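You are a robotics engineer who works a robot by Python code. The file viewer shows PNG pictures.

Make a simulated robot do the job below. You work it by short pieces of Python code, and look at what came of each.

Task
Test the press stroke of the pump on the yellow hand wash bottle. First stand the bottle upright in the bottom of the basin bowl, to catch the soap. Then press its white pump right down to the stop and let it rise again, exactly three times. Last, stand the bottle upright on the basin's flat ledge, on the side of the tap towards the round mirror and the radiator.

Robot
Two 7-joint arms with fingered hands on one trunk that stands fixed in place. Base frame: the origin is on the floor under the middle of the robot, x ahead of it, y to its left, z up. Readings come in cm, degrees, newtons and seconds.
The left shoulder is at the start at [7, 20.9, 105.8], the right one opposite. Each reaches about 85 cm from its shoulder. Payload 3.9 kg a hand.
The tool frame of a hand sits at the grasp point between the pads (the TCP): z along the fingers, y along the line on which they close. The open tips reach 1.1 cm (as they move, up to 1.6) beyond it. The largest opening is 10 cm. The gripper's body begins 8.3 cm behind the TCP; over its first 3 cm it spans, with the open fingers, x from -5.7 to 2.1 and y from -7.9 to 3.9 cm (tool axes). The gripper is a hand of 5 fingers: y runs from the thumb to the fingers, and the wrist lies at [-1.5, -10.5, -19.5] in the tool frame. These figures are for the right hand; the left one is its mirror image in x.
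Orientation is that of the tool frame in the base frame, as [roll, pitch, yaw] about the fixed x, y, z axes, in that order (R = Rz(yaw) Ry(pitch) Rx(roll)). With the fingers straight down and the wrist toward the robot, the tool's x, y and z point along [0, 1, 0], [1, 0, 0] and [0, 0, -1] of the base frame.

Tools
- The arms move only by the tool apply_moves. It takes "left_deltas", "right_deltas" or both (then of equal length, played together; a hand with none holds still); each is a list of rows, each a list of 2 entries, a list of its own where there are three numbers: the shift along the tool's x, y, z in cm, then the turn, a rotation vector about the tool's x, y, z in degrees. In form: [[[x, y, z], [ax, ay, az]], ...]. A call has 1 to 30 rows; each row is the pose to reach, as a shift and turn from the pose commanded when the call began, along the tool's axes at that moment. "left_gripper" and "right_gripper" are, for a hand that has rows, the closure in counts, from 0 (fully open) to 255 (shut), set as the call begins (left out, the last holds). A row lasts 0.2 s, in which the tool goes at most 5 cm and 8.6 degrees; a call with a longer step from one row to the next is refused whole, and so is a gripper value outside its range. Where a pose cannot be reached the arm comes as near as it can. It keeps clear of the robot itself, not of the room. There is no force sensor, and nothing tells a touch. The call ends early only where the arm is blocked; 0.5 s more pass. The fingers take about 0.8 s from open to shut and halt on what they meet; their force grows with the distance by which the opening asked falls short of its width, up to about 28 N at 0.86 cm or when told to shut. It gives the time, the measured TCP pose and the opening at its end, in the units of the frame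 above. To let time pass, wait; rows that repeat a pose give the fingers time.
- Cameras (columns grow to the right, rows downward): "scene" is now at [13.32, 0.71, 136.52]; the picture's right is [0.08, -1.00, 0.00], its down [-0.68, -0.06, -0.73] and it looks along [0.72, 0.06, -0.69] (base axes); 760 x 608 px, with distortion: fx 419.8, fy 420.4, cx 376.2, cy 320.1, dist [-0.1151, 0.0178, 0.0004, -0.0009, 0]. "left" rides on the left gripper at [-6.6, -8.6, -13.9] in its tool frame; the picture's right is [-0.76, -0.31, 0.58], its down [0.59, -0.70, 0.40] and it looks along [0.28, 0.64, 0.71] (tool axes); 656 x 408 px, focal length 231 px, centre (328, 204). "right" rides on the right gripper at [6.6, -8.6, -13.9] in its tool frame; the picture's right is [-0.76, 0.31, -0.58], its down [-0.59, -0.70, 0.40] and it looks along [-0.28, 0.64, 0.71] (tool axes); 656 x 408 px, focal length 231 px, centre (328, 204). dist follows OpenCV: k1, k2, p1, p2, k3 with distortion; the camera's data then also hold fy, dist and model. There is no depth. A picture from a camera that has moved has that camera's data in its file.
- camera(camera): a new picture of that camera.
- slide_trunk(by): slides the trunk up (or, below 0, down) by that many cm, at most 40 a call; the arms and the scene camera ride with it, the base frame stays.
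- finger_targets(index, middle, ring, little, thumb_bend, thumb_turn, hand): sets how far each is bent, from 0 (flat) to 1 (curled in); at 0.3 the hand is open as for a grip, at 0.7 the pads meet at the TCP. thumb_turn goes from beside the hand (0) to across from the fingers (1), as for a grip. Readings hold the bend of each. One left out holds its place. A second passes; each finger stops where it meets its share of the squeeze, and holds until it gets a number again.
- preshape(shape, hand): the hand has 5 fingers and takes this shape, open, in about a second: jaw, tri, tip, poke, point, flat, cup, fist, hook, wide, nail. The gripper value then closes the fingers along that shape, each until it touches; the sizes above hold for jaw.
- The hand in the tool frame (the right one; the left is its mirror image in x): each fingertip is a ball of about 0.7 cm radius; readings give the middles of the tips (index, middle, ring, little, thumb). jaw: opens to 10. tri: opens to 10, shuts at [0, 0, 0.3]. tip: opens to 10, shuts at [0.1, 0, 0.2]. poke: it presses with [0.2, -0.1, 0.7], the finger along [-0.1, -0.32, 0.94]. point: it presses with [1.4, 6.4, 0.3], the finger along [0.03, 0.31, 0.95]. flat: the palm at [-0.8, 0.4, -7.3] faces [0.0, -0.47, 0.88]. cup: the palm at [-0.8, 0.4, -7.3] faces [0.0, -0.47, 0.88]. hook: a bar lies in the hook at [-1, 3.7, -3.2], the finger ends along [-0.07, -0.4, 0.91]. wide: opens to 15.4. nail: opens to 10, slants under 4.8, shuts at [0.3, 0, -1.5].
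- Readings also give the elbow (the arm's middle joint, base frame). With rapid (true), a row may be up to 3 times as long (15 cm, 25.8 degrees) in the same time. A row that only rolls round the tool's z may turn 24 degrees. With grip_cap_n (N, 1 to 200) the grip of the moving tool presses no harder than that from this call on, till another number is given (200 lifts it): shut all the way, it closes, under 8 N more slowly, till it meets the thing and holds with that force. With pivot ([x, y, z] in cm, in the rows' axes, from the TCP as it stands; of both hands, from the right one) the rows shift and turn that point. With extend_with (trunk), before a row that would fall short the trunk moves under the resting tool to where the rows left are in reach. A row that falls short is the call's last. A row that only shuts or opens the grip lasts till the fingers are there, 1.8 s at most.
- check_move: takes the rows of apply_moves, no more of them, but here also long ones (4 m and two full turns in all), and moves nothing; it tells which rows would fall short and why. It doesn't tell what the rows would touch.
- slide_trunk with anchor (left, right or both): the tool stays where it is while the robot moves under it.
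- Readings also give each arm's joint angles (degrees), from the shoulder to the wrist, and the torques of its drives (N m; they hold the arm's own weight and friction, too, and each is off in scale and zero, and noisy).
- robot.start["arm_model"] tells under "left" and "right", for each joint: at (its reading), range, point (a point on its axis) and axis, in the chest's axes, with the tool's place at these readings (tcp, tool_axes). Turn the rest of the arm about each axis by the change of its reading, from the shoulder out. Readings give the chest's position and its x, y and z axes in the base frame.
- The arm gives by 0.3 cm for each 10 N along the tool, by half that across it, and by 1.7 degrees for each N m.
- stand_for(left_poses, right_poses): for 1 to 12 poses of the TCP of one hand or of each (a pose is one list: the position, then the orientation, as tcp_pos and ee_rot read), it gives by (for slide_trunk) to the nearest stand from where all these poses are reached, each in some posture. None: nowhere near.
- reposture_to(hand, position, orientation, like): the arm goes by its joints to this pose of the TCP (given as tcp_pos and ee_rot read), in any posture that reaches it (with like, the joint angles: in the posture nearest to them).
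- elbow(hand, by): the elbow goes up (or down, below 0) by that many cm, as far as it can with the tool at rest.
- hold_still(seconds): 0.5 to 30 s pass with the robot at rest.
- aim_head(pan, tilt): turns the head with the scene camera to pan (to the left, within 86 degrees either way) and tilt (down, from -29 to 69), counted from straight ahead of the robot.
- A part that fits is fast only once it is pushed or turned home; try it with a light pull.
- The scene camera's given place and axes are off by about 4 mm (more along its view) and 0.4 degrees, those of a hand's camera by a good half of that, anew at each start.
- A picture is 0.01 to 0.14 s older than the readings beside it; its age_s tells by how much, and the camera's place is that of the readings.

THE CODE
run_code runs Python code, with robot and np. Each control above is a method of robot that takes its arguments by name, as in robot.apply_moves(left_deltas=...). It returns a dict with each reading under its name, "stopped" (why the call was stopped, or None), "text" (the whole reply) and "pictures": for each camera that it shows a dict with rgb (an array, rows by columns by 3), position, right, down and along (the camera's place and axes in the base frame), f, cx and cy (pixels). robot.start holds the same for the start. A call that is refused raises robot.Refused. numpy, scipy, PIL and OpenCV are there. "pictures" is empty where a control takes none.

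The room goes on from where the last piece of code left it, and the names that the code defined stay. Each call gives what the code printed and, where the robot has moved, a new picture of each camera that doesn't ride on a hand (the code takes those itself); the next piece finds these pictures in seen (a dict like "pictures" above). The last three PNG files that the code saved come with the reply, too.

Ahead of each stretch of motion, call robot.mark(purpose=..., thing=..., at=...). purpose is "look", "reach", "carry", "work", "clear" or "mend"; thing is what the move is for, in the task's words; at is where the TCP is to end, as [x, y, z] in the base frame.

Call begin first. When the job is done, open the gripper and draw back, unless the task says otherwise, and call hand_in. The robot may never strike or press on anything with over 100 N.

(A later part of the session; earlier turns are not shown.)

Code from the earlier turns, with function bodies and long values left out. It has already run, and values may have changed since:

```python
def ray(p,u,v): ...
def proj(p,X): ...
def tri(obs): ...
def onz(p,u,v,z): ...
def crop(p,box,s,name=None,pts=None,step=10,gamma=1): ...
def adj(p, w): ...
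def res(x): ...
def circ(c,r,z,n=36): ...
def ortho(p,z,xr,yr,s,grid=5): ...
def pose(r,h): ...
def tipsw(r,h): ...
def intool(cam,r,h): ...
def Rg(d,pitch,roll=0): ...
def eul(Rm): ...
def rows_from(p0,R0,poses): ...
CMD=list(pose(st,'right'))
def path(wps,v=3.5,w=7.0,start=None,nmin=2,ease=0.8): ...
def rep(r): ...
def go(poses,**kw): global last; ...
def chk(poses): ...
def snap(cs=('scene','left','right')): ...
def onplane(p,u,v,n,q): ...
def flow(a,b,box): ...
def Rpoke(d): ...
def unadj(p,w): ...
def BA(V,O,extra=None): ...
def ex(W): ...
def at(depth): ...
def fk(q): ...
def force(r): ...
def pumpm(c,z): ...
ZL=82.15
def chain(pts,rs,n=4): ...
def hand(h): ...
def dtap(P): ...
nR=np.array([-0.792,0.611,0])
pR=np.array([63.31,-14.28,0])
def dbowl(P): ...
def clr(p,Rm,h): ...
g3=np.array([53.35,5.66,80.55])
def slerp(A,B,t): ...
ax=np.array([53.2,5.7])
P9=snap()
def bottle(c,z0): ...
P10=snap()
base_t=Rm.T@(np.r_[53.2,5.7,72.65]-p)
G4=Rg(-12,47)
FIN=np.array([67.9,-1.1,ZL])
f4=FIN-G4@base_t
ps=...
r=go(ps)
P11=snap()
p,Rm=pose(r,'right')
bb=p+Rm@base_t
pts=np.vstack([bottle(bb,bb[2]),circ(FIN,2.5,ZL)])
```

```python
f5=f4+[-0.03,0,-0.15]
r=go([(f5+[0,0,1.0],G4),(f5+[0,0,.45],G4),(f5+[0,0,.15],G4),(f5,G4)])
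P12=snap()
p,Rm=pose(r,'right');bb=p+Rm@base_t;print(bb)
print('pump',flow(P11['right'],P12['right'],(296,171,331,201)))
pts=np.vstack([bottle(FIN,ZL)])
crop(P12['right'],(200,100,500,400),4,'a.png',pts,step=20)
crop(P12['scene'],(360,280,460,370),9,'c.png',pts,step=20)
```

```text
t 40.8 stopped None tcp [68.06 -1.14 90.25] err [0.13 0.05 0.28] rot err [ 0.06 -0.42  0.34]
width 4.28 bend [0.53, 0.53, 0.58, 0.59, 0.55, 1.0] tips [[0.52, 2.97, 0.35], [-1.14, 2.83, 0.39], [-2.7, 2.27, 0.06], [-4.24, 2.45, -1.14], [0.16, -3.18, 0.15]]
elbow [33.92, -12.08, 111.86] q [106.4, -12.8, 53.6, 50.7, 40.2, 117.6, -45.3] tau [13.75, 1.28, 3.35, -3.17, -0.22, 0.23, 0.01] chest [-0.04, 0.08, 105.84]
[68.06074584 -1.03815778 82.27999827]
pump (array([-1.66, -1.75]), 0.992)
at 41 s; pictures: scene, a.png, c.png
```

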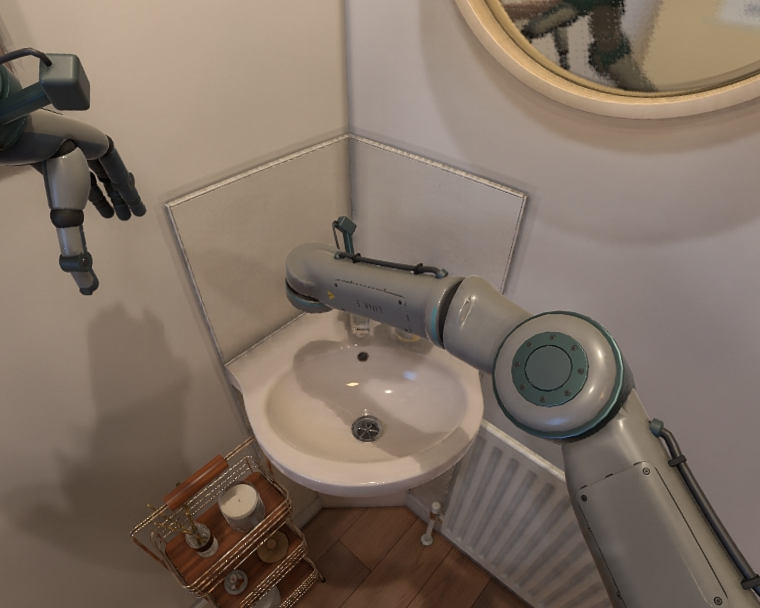

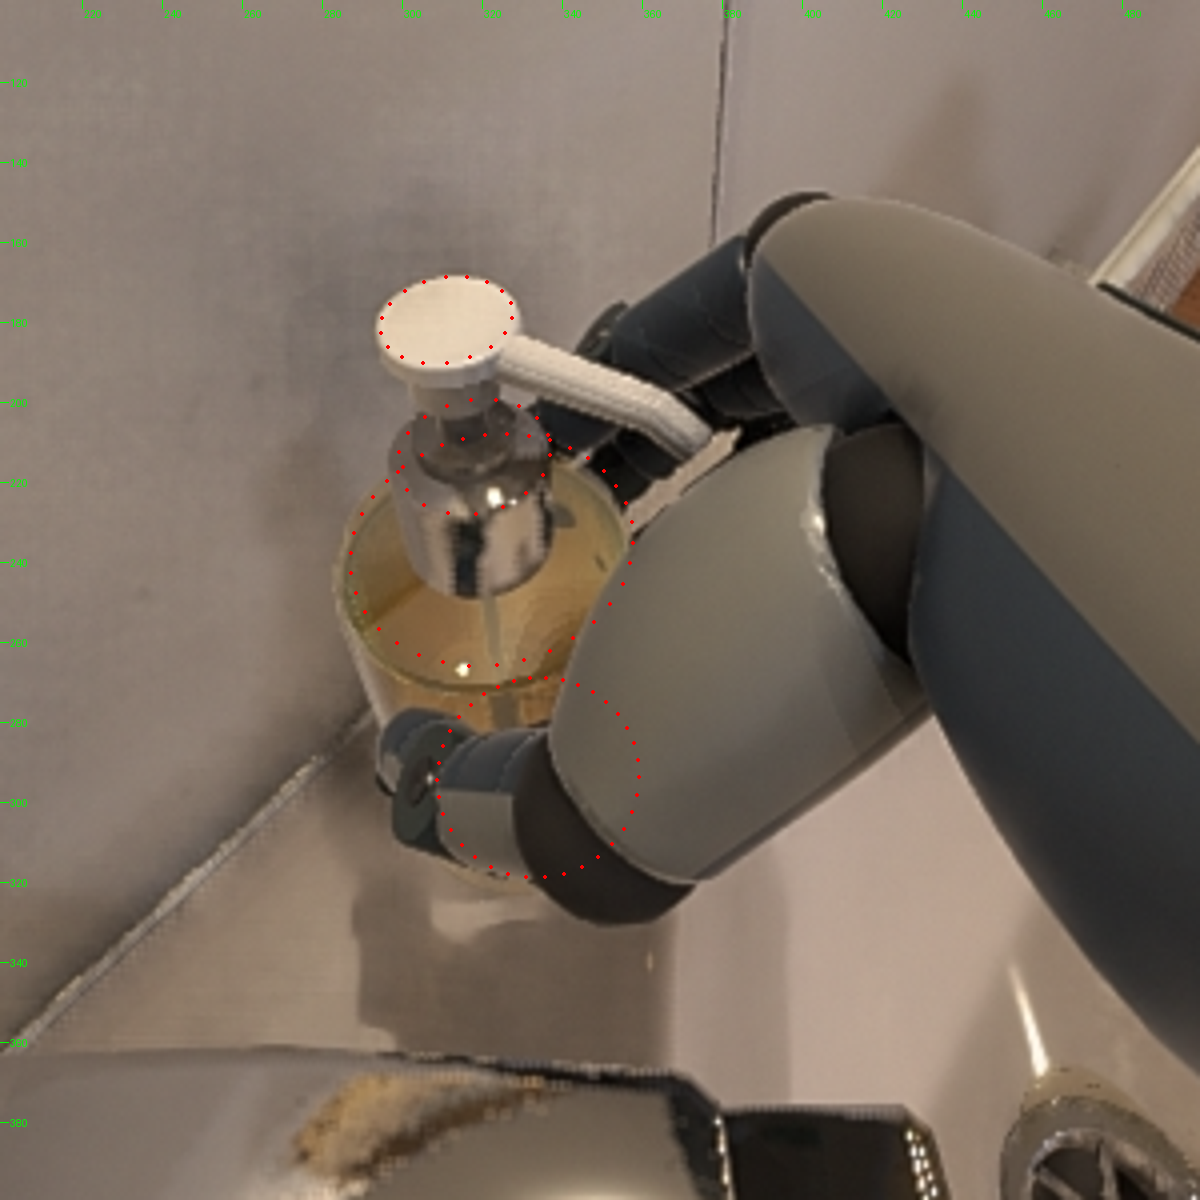

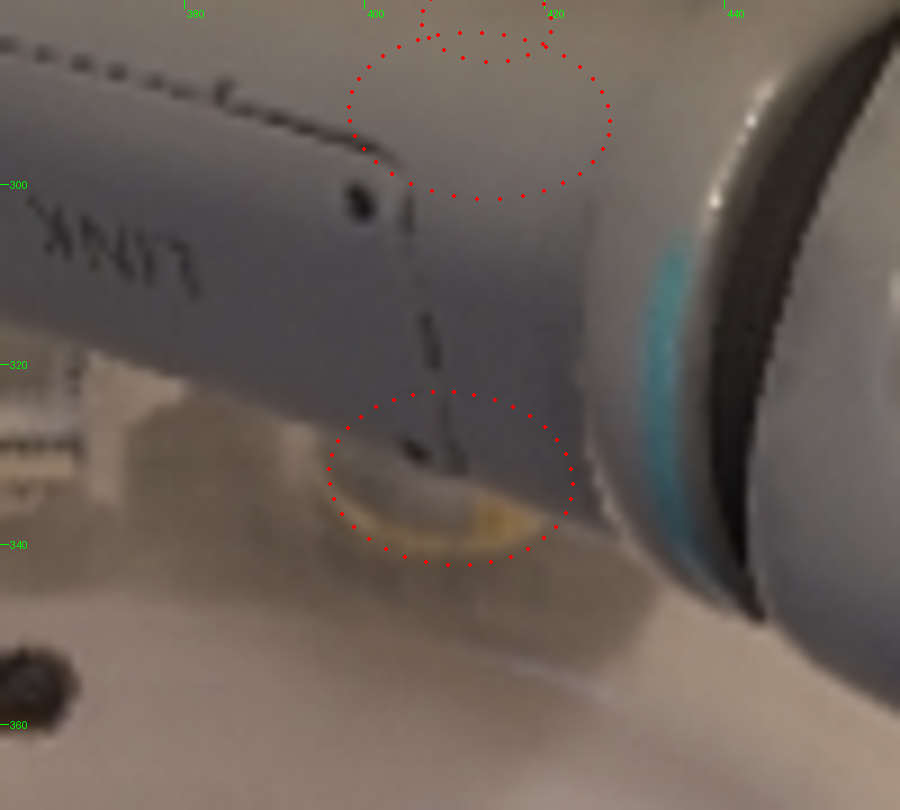

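```python
dv=np.array([np.cos(np.radians(-12)),np.sin(np.radians(-12)),0])
f6=f5+[0,0,0.2]
end=np.array([50,-8,105.])
ps=path([(f6-3.5*dv+[0,0,4.0],G4),(f6-8.5*dv+[0,-1.5,9.0],Rg(-2,49)),(end,Rg(32,56))],v=3.5,start=(f6,G4))
axf=np.array([68.05,-1.05]);nzf=np.r_[axf+3.5*np.array([np.cos(np.radians(159)),np.sin(np.radians(159))]),96.0]
Bp=np.vstack([circ(axf,2.5,z) for z in np.arange(82.2,92,.5)]+[circ(axf,1.3,z) for z in np.arange(92,96.8,.5)]+[np.linspace(np.r_[axf,96.6],nzf,8)])
mins=[]
for a,b in [(f6,G4)]+ps:
    Sx=hand(4.2);P=a+Sx[:,:3]@b.T
    c=np.r_[clr(a,b,4.2),(np.linalg.norm(P[:,None]-Bp[None],axis=2).min(1)-Sx[:,3]).min().round(1)];mins.append(c);print(a.round(1),c)
robot.mark(purpose='clear',thing='yellow hand wash bottle',at=end.tolist())
r=go([(f6,G4),(f6,G4)],right_gripper=76)
P13=snap(('right',))
crop(P13['right'],(200,100,500,400),4,'a.png',bottle(FIN,ZL),step=20)
chk(ps)
```

```text
[67.9 -1.2 90.2] [1.3 1.2 5.4 0.8]
[67.  -0.9 91.3] [1.1 2.1 6.5 0.9]
[65.1 -0.5 93.5] [1.4 3.9 8.7 2.1]
[62.5 -0.4 96.3] [ 3.   5.8 11.9  3. ]
[59.9 -0.8 98.9] [ 6.6  7.2 14.7  5.3]
[ 57.5  -1.7 100.9] [10.1  8.2 16.8  8.2]
[ 55.4  -3.1 102.4] [13.4  8.8 18.  11. ]
[ 53.4  -4.7 103.5] [16.5  9.1 19.  13.8]
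[ 51.7  -6.2 104.3] [19.2  9.3 19.8 16.1]
[ 50.6  -7.4 104.8] [21.   9.4 20.3 17.4]
[ 50.  -8. 105.] [22.   9.5 20.5 18.1]
t 41.6 stopped None tcp [67.98 -1.2  90.17] err [ 0.05 -0.01  0.  ] rot err [ 0.09  0.08 -0.03]
width 6.44 bend [0.44, 0.45, 0.48, 0.48, 0.44, 1.0] tips [[0.58, 3.87, 0.42], [-1.09, 3.88, 0.45], [-2.76, 3.62, 0.09], [-4.23, 3.62, -1.32], [0.0, -4.1, 0.32]]
elbow [34.07, -11.95, 111.63] q [106.2, -13.2, 53.3, 49.9, 40.5, 118.2, -46.0] tau [16.69, 1.63, 3.86, -4.5, -1.03, -0.12, 0.07] chest [-0.0, 0.08, 105.82]
10 every row is in reach
right fingertips at the last pose, as now bent (base frame): [[52.8, -11.0, 105.1], [51.6, -11.6, 104.1], [50.1, -12.1, 103.5], [48.4, -13.3, 103.7], [48.1, -4.4, 104.8]]
at 42 s; pictures: scene, a.png
```

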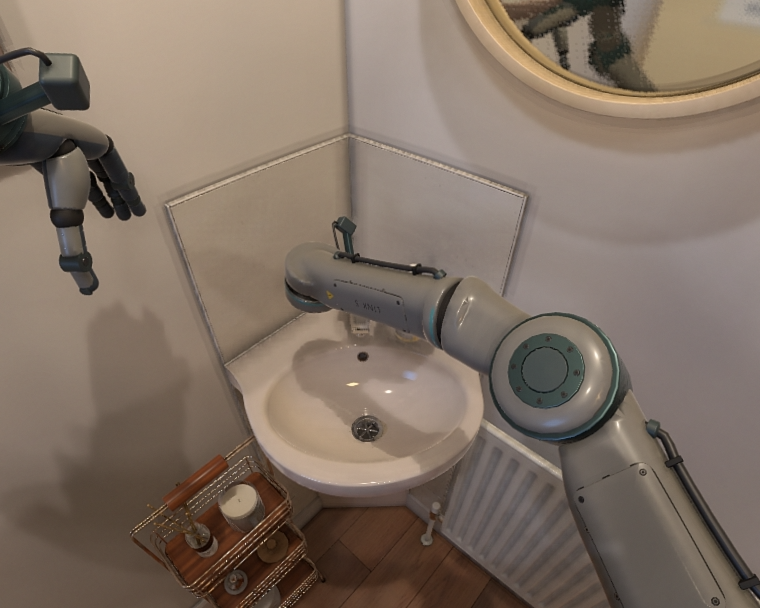

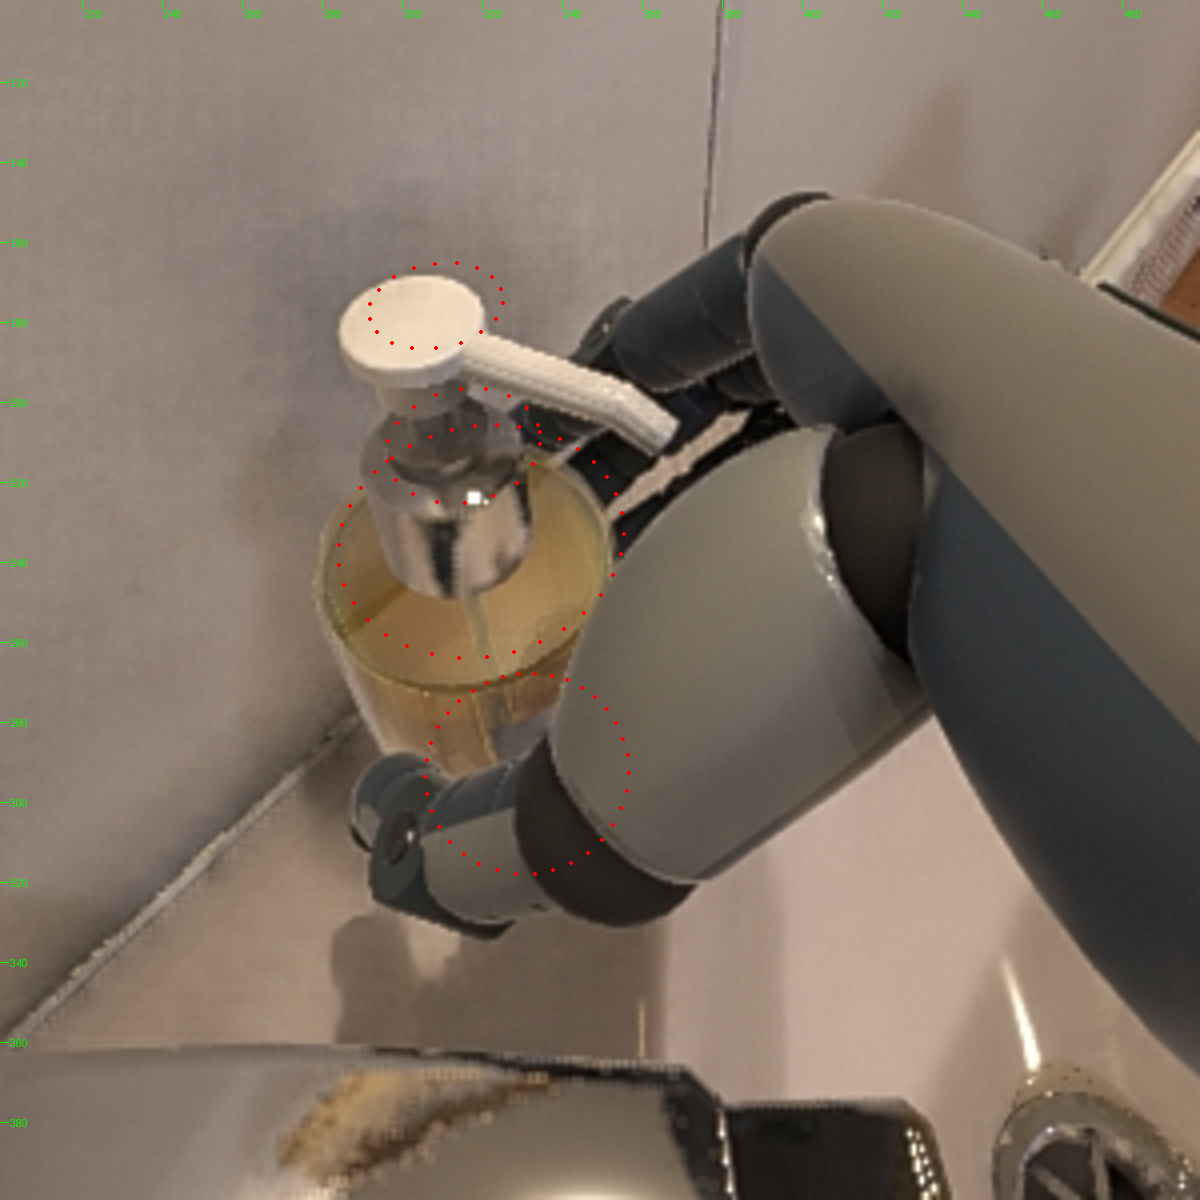

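```python
end=np.array([50.5,-4.5,100.5])
ps=path([(f6-3.3*dv+[0,-0.1,4.0],G4),(f6-8.5*dv+[0,-1.8,8.0],Rg(-1,48)),(end,Rg(26,50))],v=3.5)
ok=True
for a,b in ps:
    Sx=hand(4.1);P=a+Sx[:,:3]@b.T
    c=np.r_[clr(a,b,4.1),(np.linalg.norm(P[:,None]-Bp[None],axis=2).min(1)-Sx[:,3]).min().round(1)];print(a.round(1),c);ok&=c.min()>0.7
if ok:
    robot.mark(purpose='clear',thing='yellow hand wash bottle',at=end.tolist())
    r=go(ps)
P14=snap()
pts=bottle([68.15,-0.8],ZL)
crop(P14['right'],(130,40,450,330),4,'a.png',pts,step=20)
crop(P14['left'],(400,30,656,260),5,'b.png',pts,step=20)
```

```text
[67.1 -1.  91.3] [1.2 2.1 6.5 0.7]
[65.2 -0.6 93.7] [1.6 3.8 8.9 2. ]
[62.6 -0.7 96.1] [ 3.   5.6 11.6  2.6]
[59.8 -1.2 98.1] [ 6.3  7.1 13.9  4.9]
[57.1 -1.9 99.4] [ 9.6  8.4 15.2  7.9]
[ 54.8  -2.7 100.1] [12.5  9.5 15.6 10.7]
[ 52.7  -3.6 100.4] [15.1 10.4 15.7 12.6]
[ 51.3  -4.2 100.5] [16.8 11.1 15.8 13.8]
[ 50.5  -4.5 100.5] [17.8 11.4 15.8 14.4]
at 42 s; pictures: a.png, b.png
```

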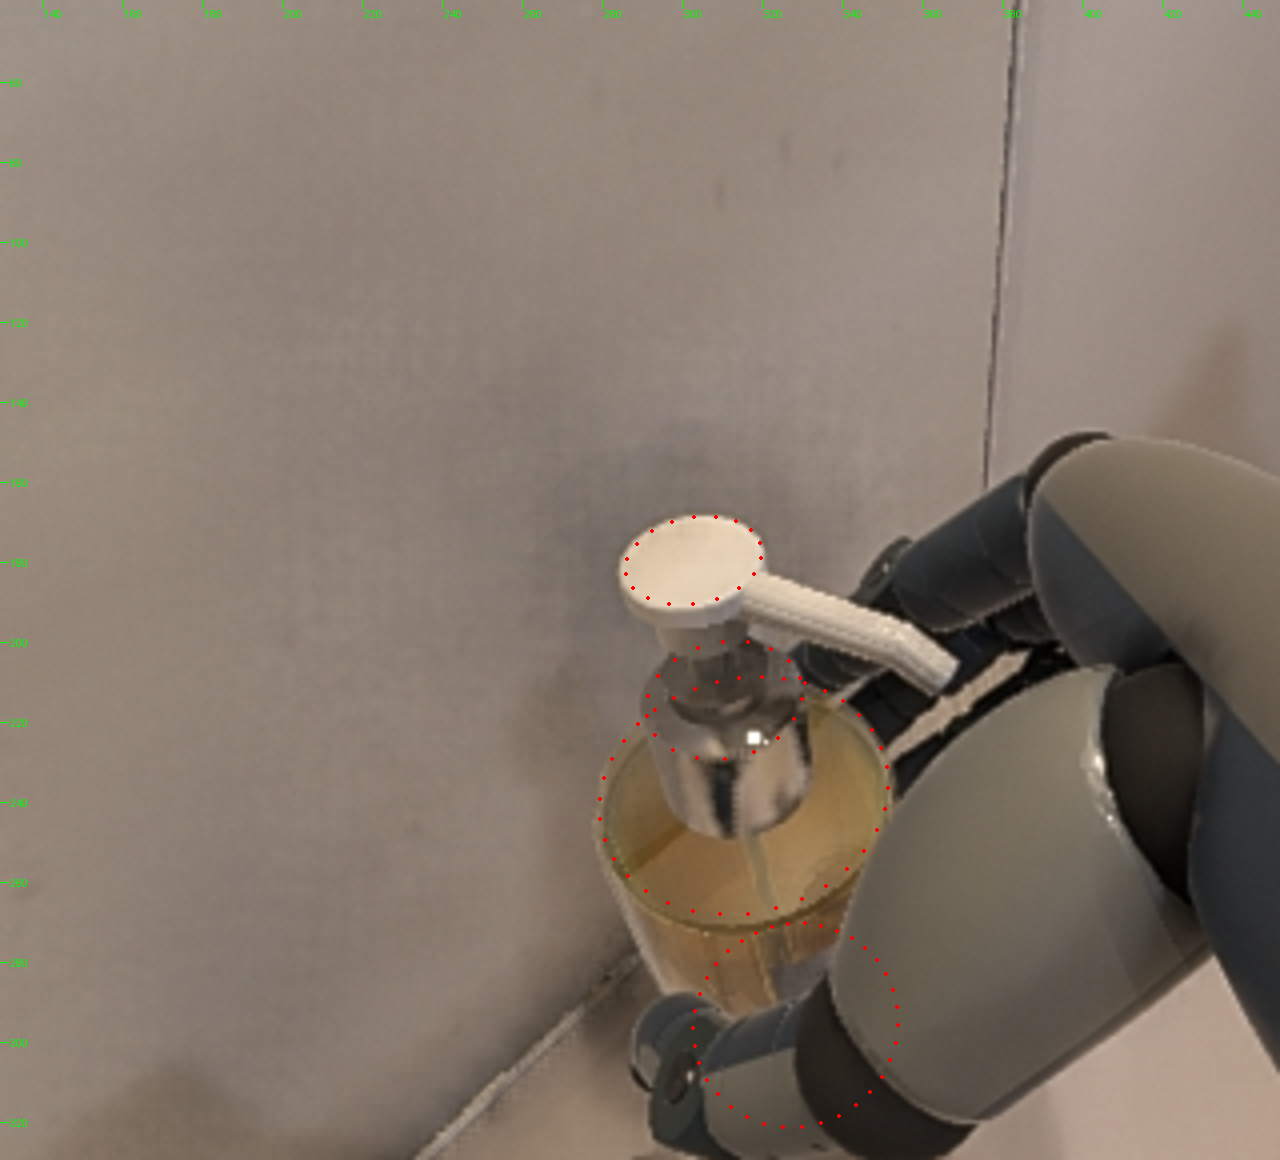

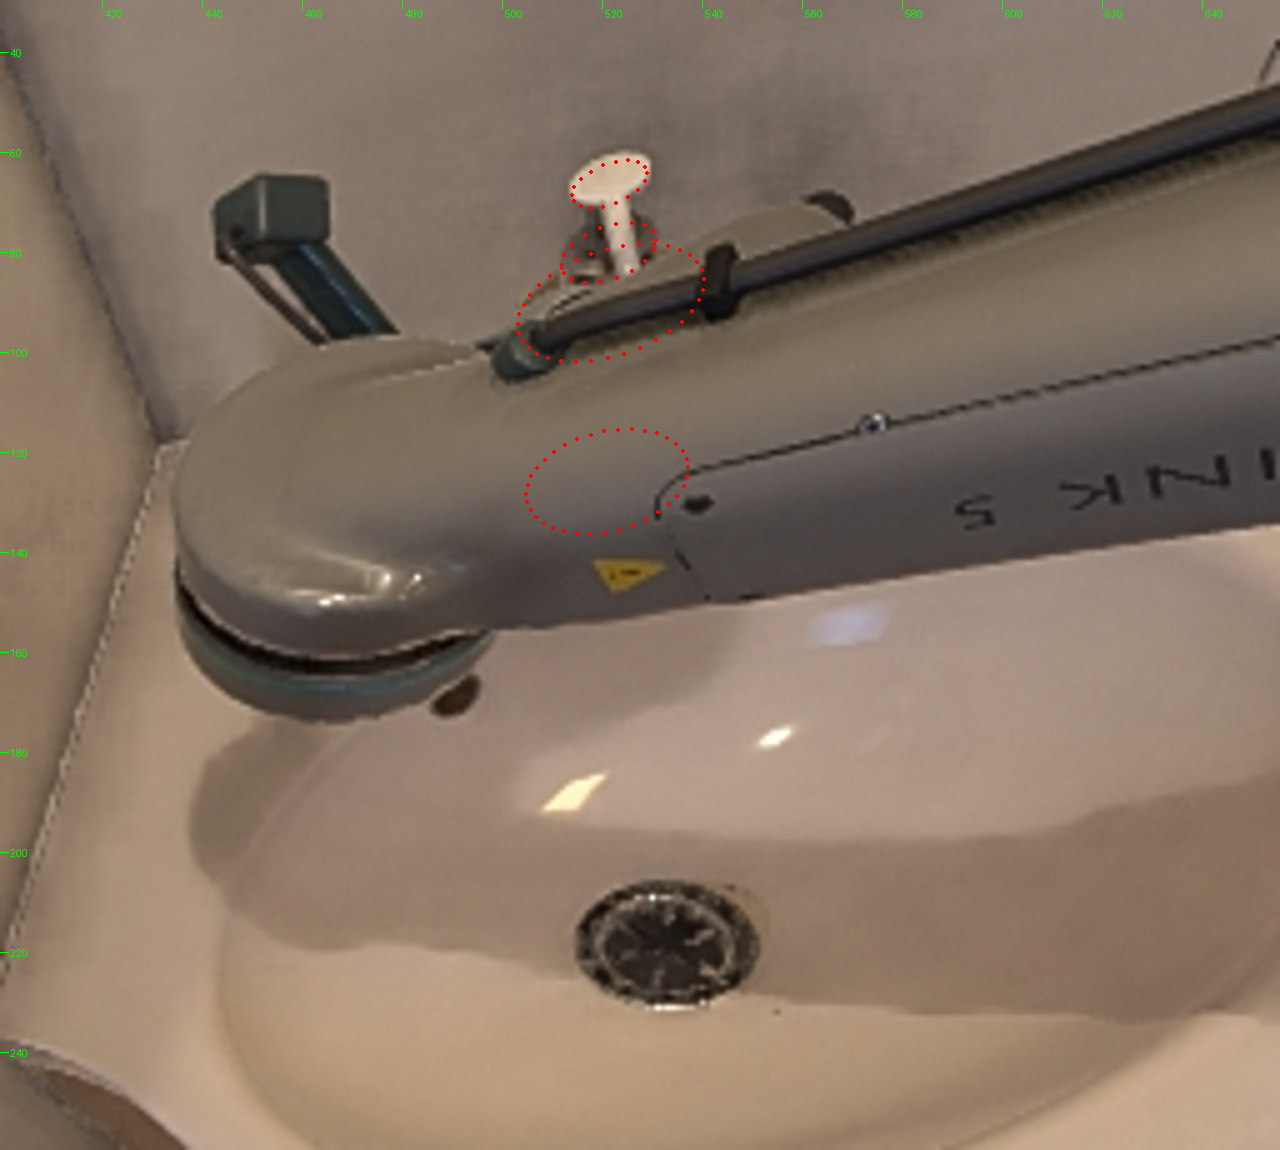

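```python
ps=path([(f6-3.3*dv+[0,0.1,4.0],G4),(f6-8.5*dv+[0,-1.6,8.0],Rg(-1,48)),(end,Rg(26,50))],v=3.5)
robot.mark(purpose='clear',thing='yellow hand wash bottle',at=end.tolist())
r=go(ps)
P14=snap()
pts=bottle([68.15,-0.8],ZL)
crop(P14['right'],(130,40,450,330),4,'a.png',pts,step=20)
crop(P14['left'],(400,30,656,260),5,'b.png',pts,step=20)
```

```text
t 43.9 stopped None tcp [ 50.45  -4.51 100.48] err [-0.05 -0.01 -0.02] rot err [-0.01 -0.34  0.17]
width 7.05 bend [0.42, 0.42, 0.42, 0.42, 0.42, 0.99] tips [[0.56, 4.24, 0.36], [-1.02, 4.21, 0.44], [-2.73, 4.22, 0.11], [-4.21, 4.32, -1.6], [-0.03, -4.3, 0.33]]
elbow [26.18, -32.95, 123.51] q [134.9, 29.9, 66.9, 125.4, 38.2, 109.7, -47.2] tau [9.58, -0.89, 6.34, -4.67, -0.88, 0.02, 0.04] chest [-0.0, 0.07, 105.79]
at 44 s; pictures: scene, a.png, b.png
```

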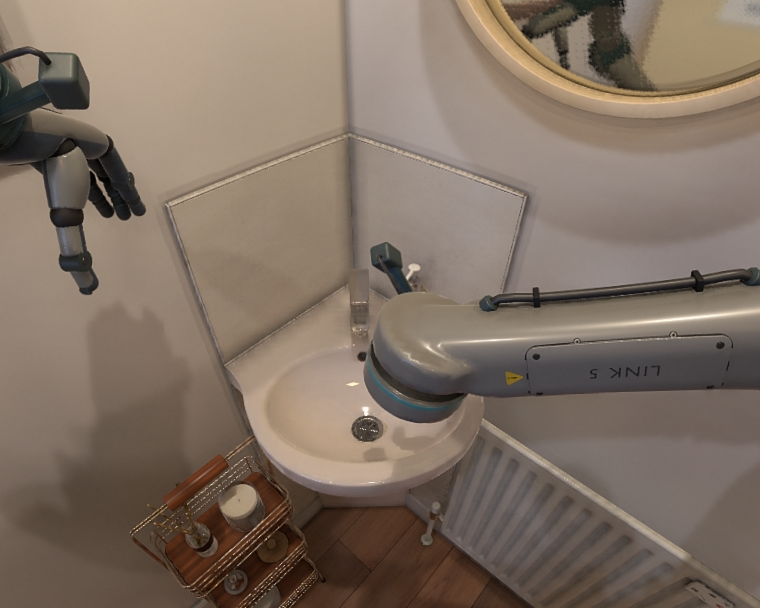

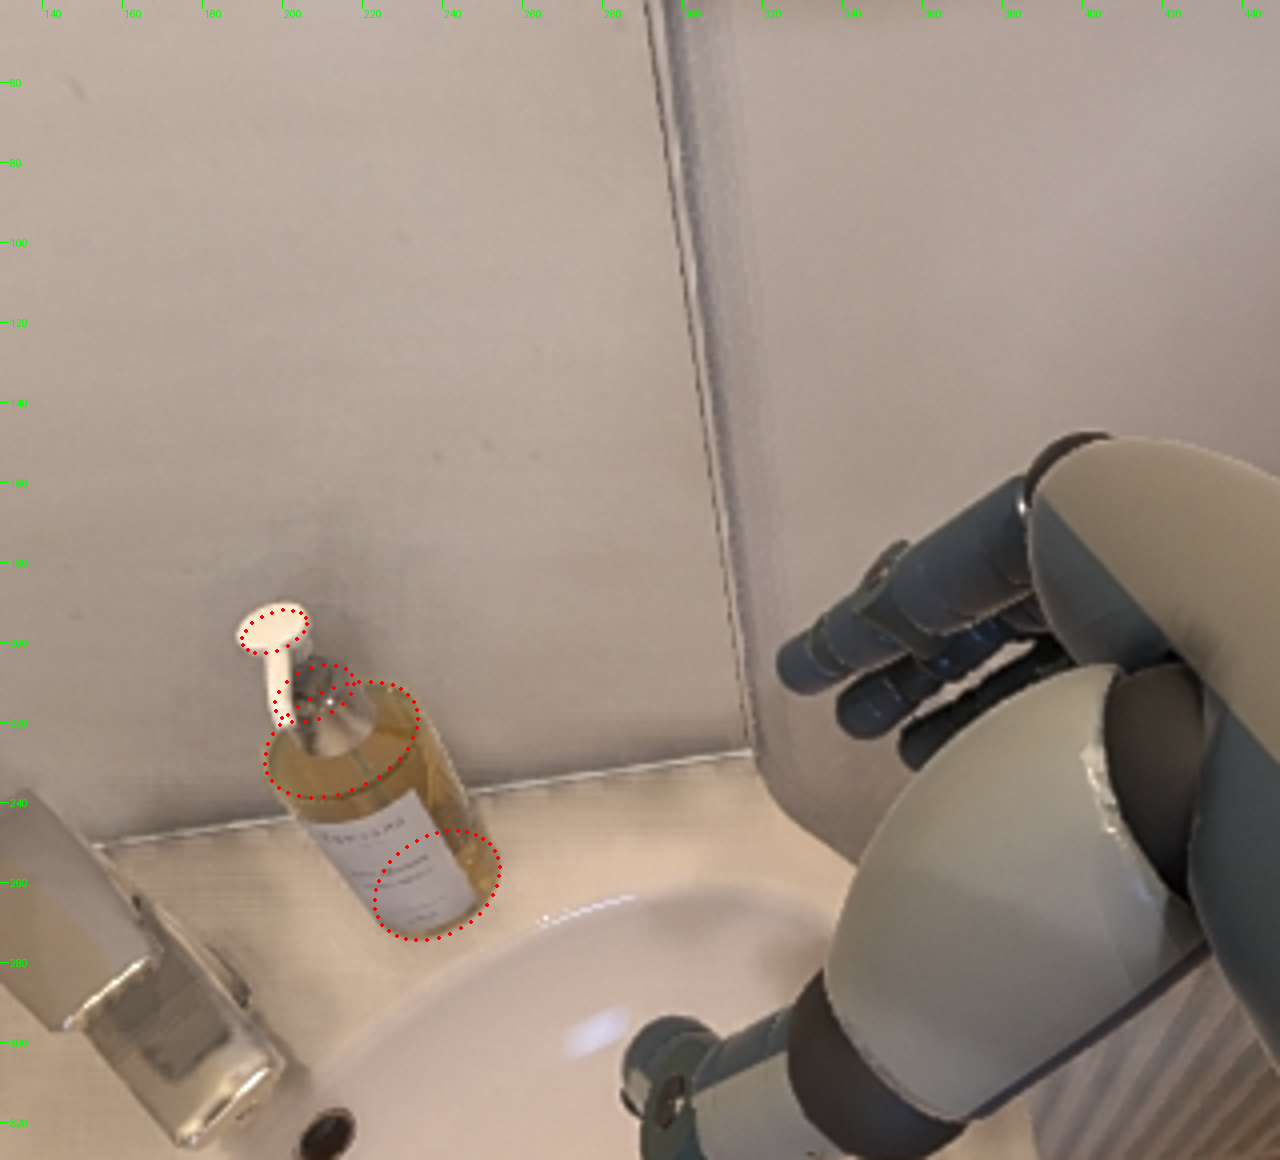

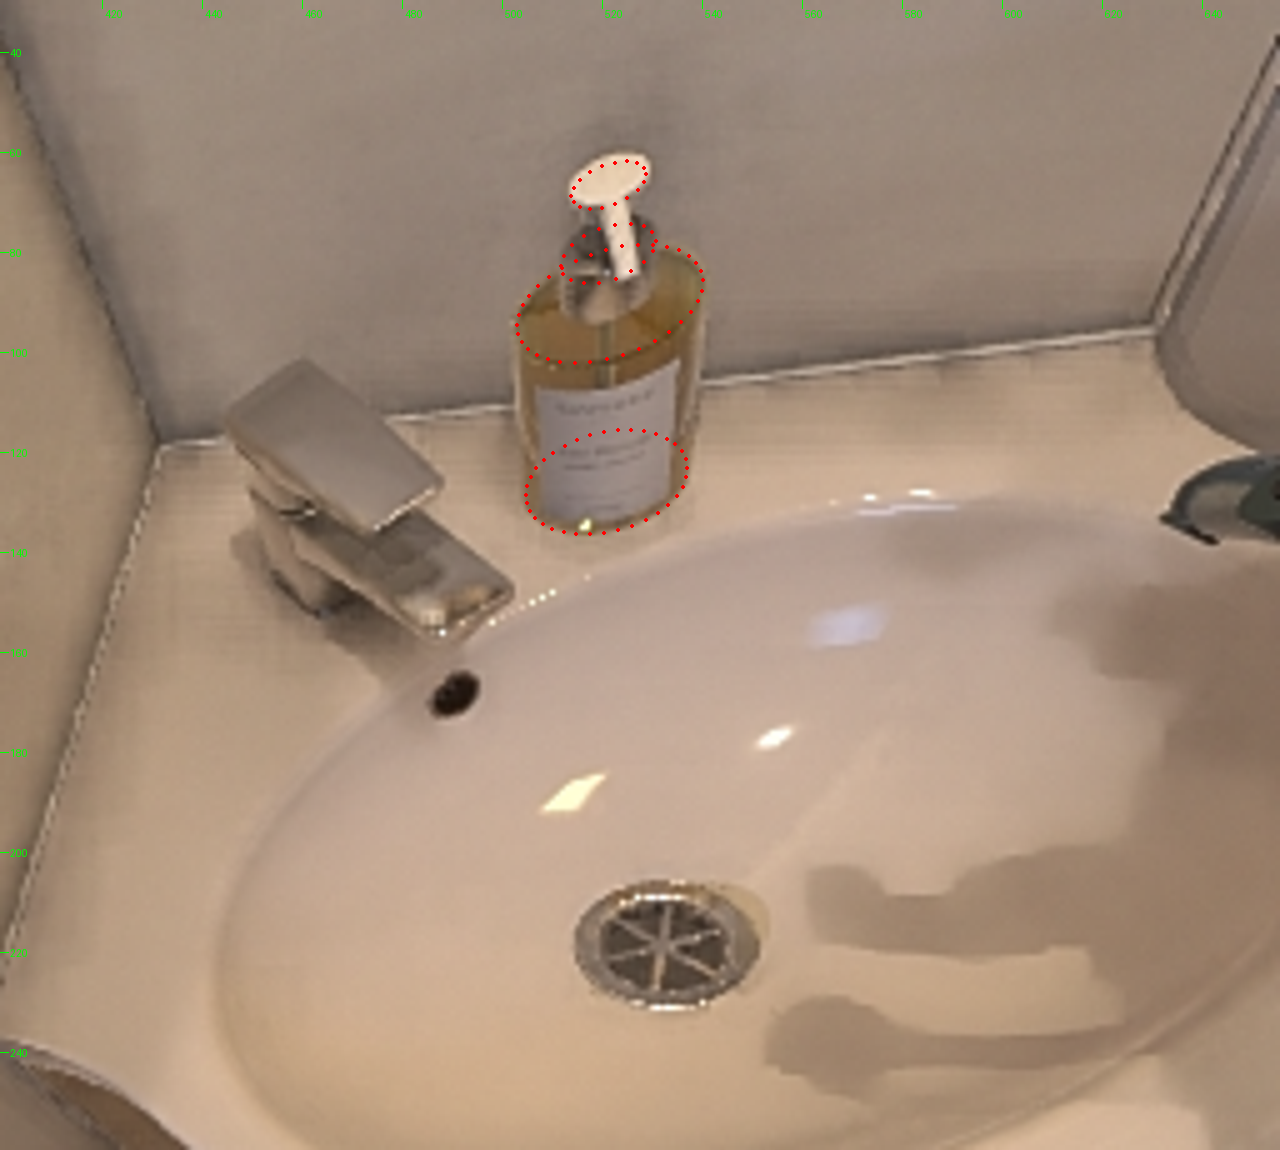

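Request:
hand_in()

```text
Handed in.
```

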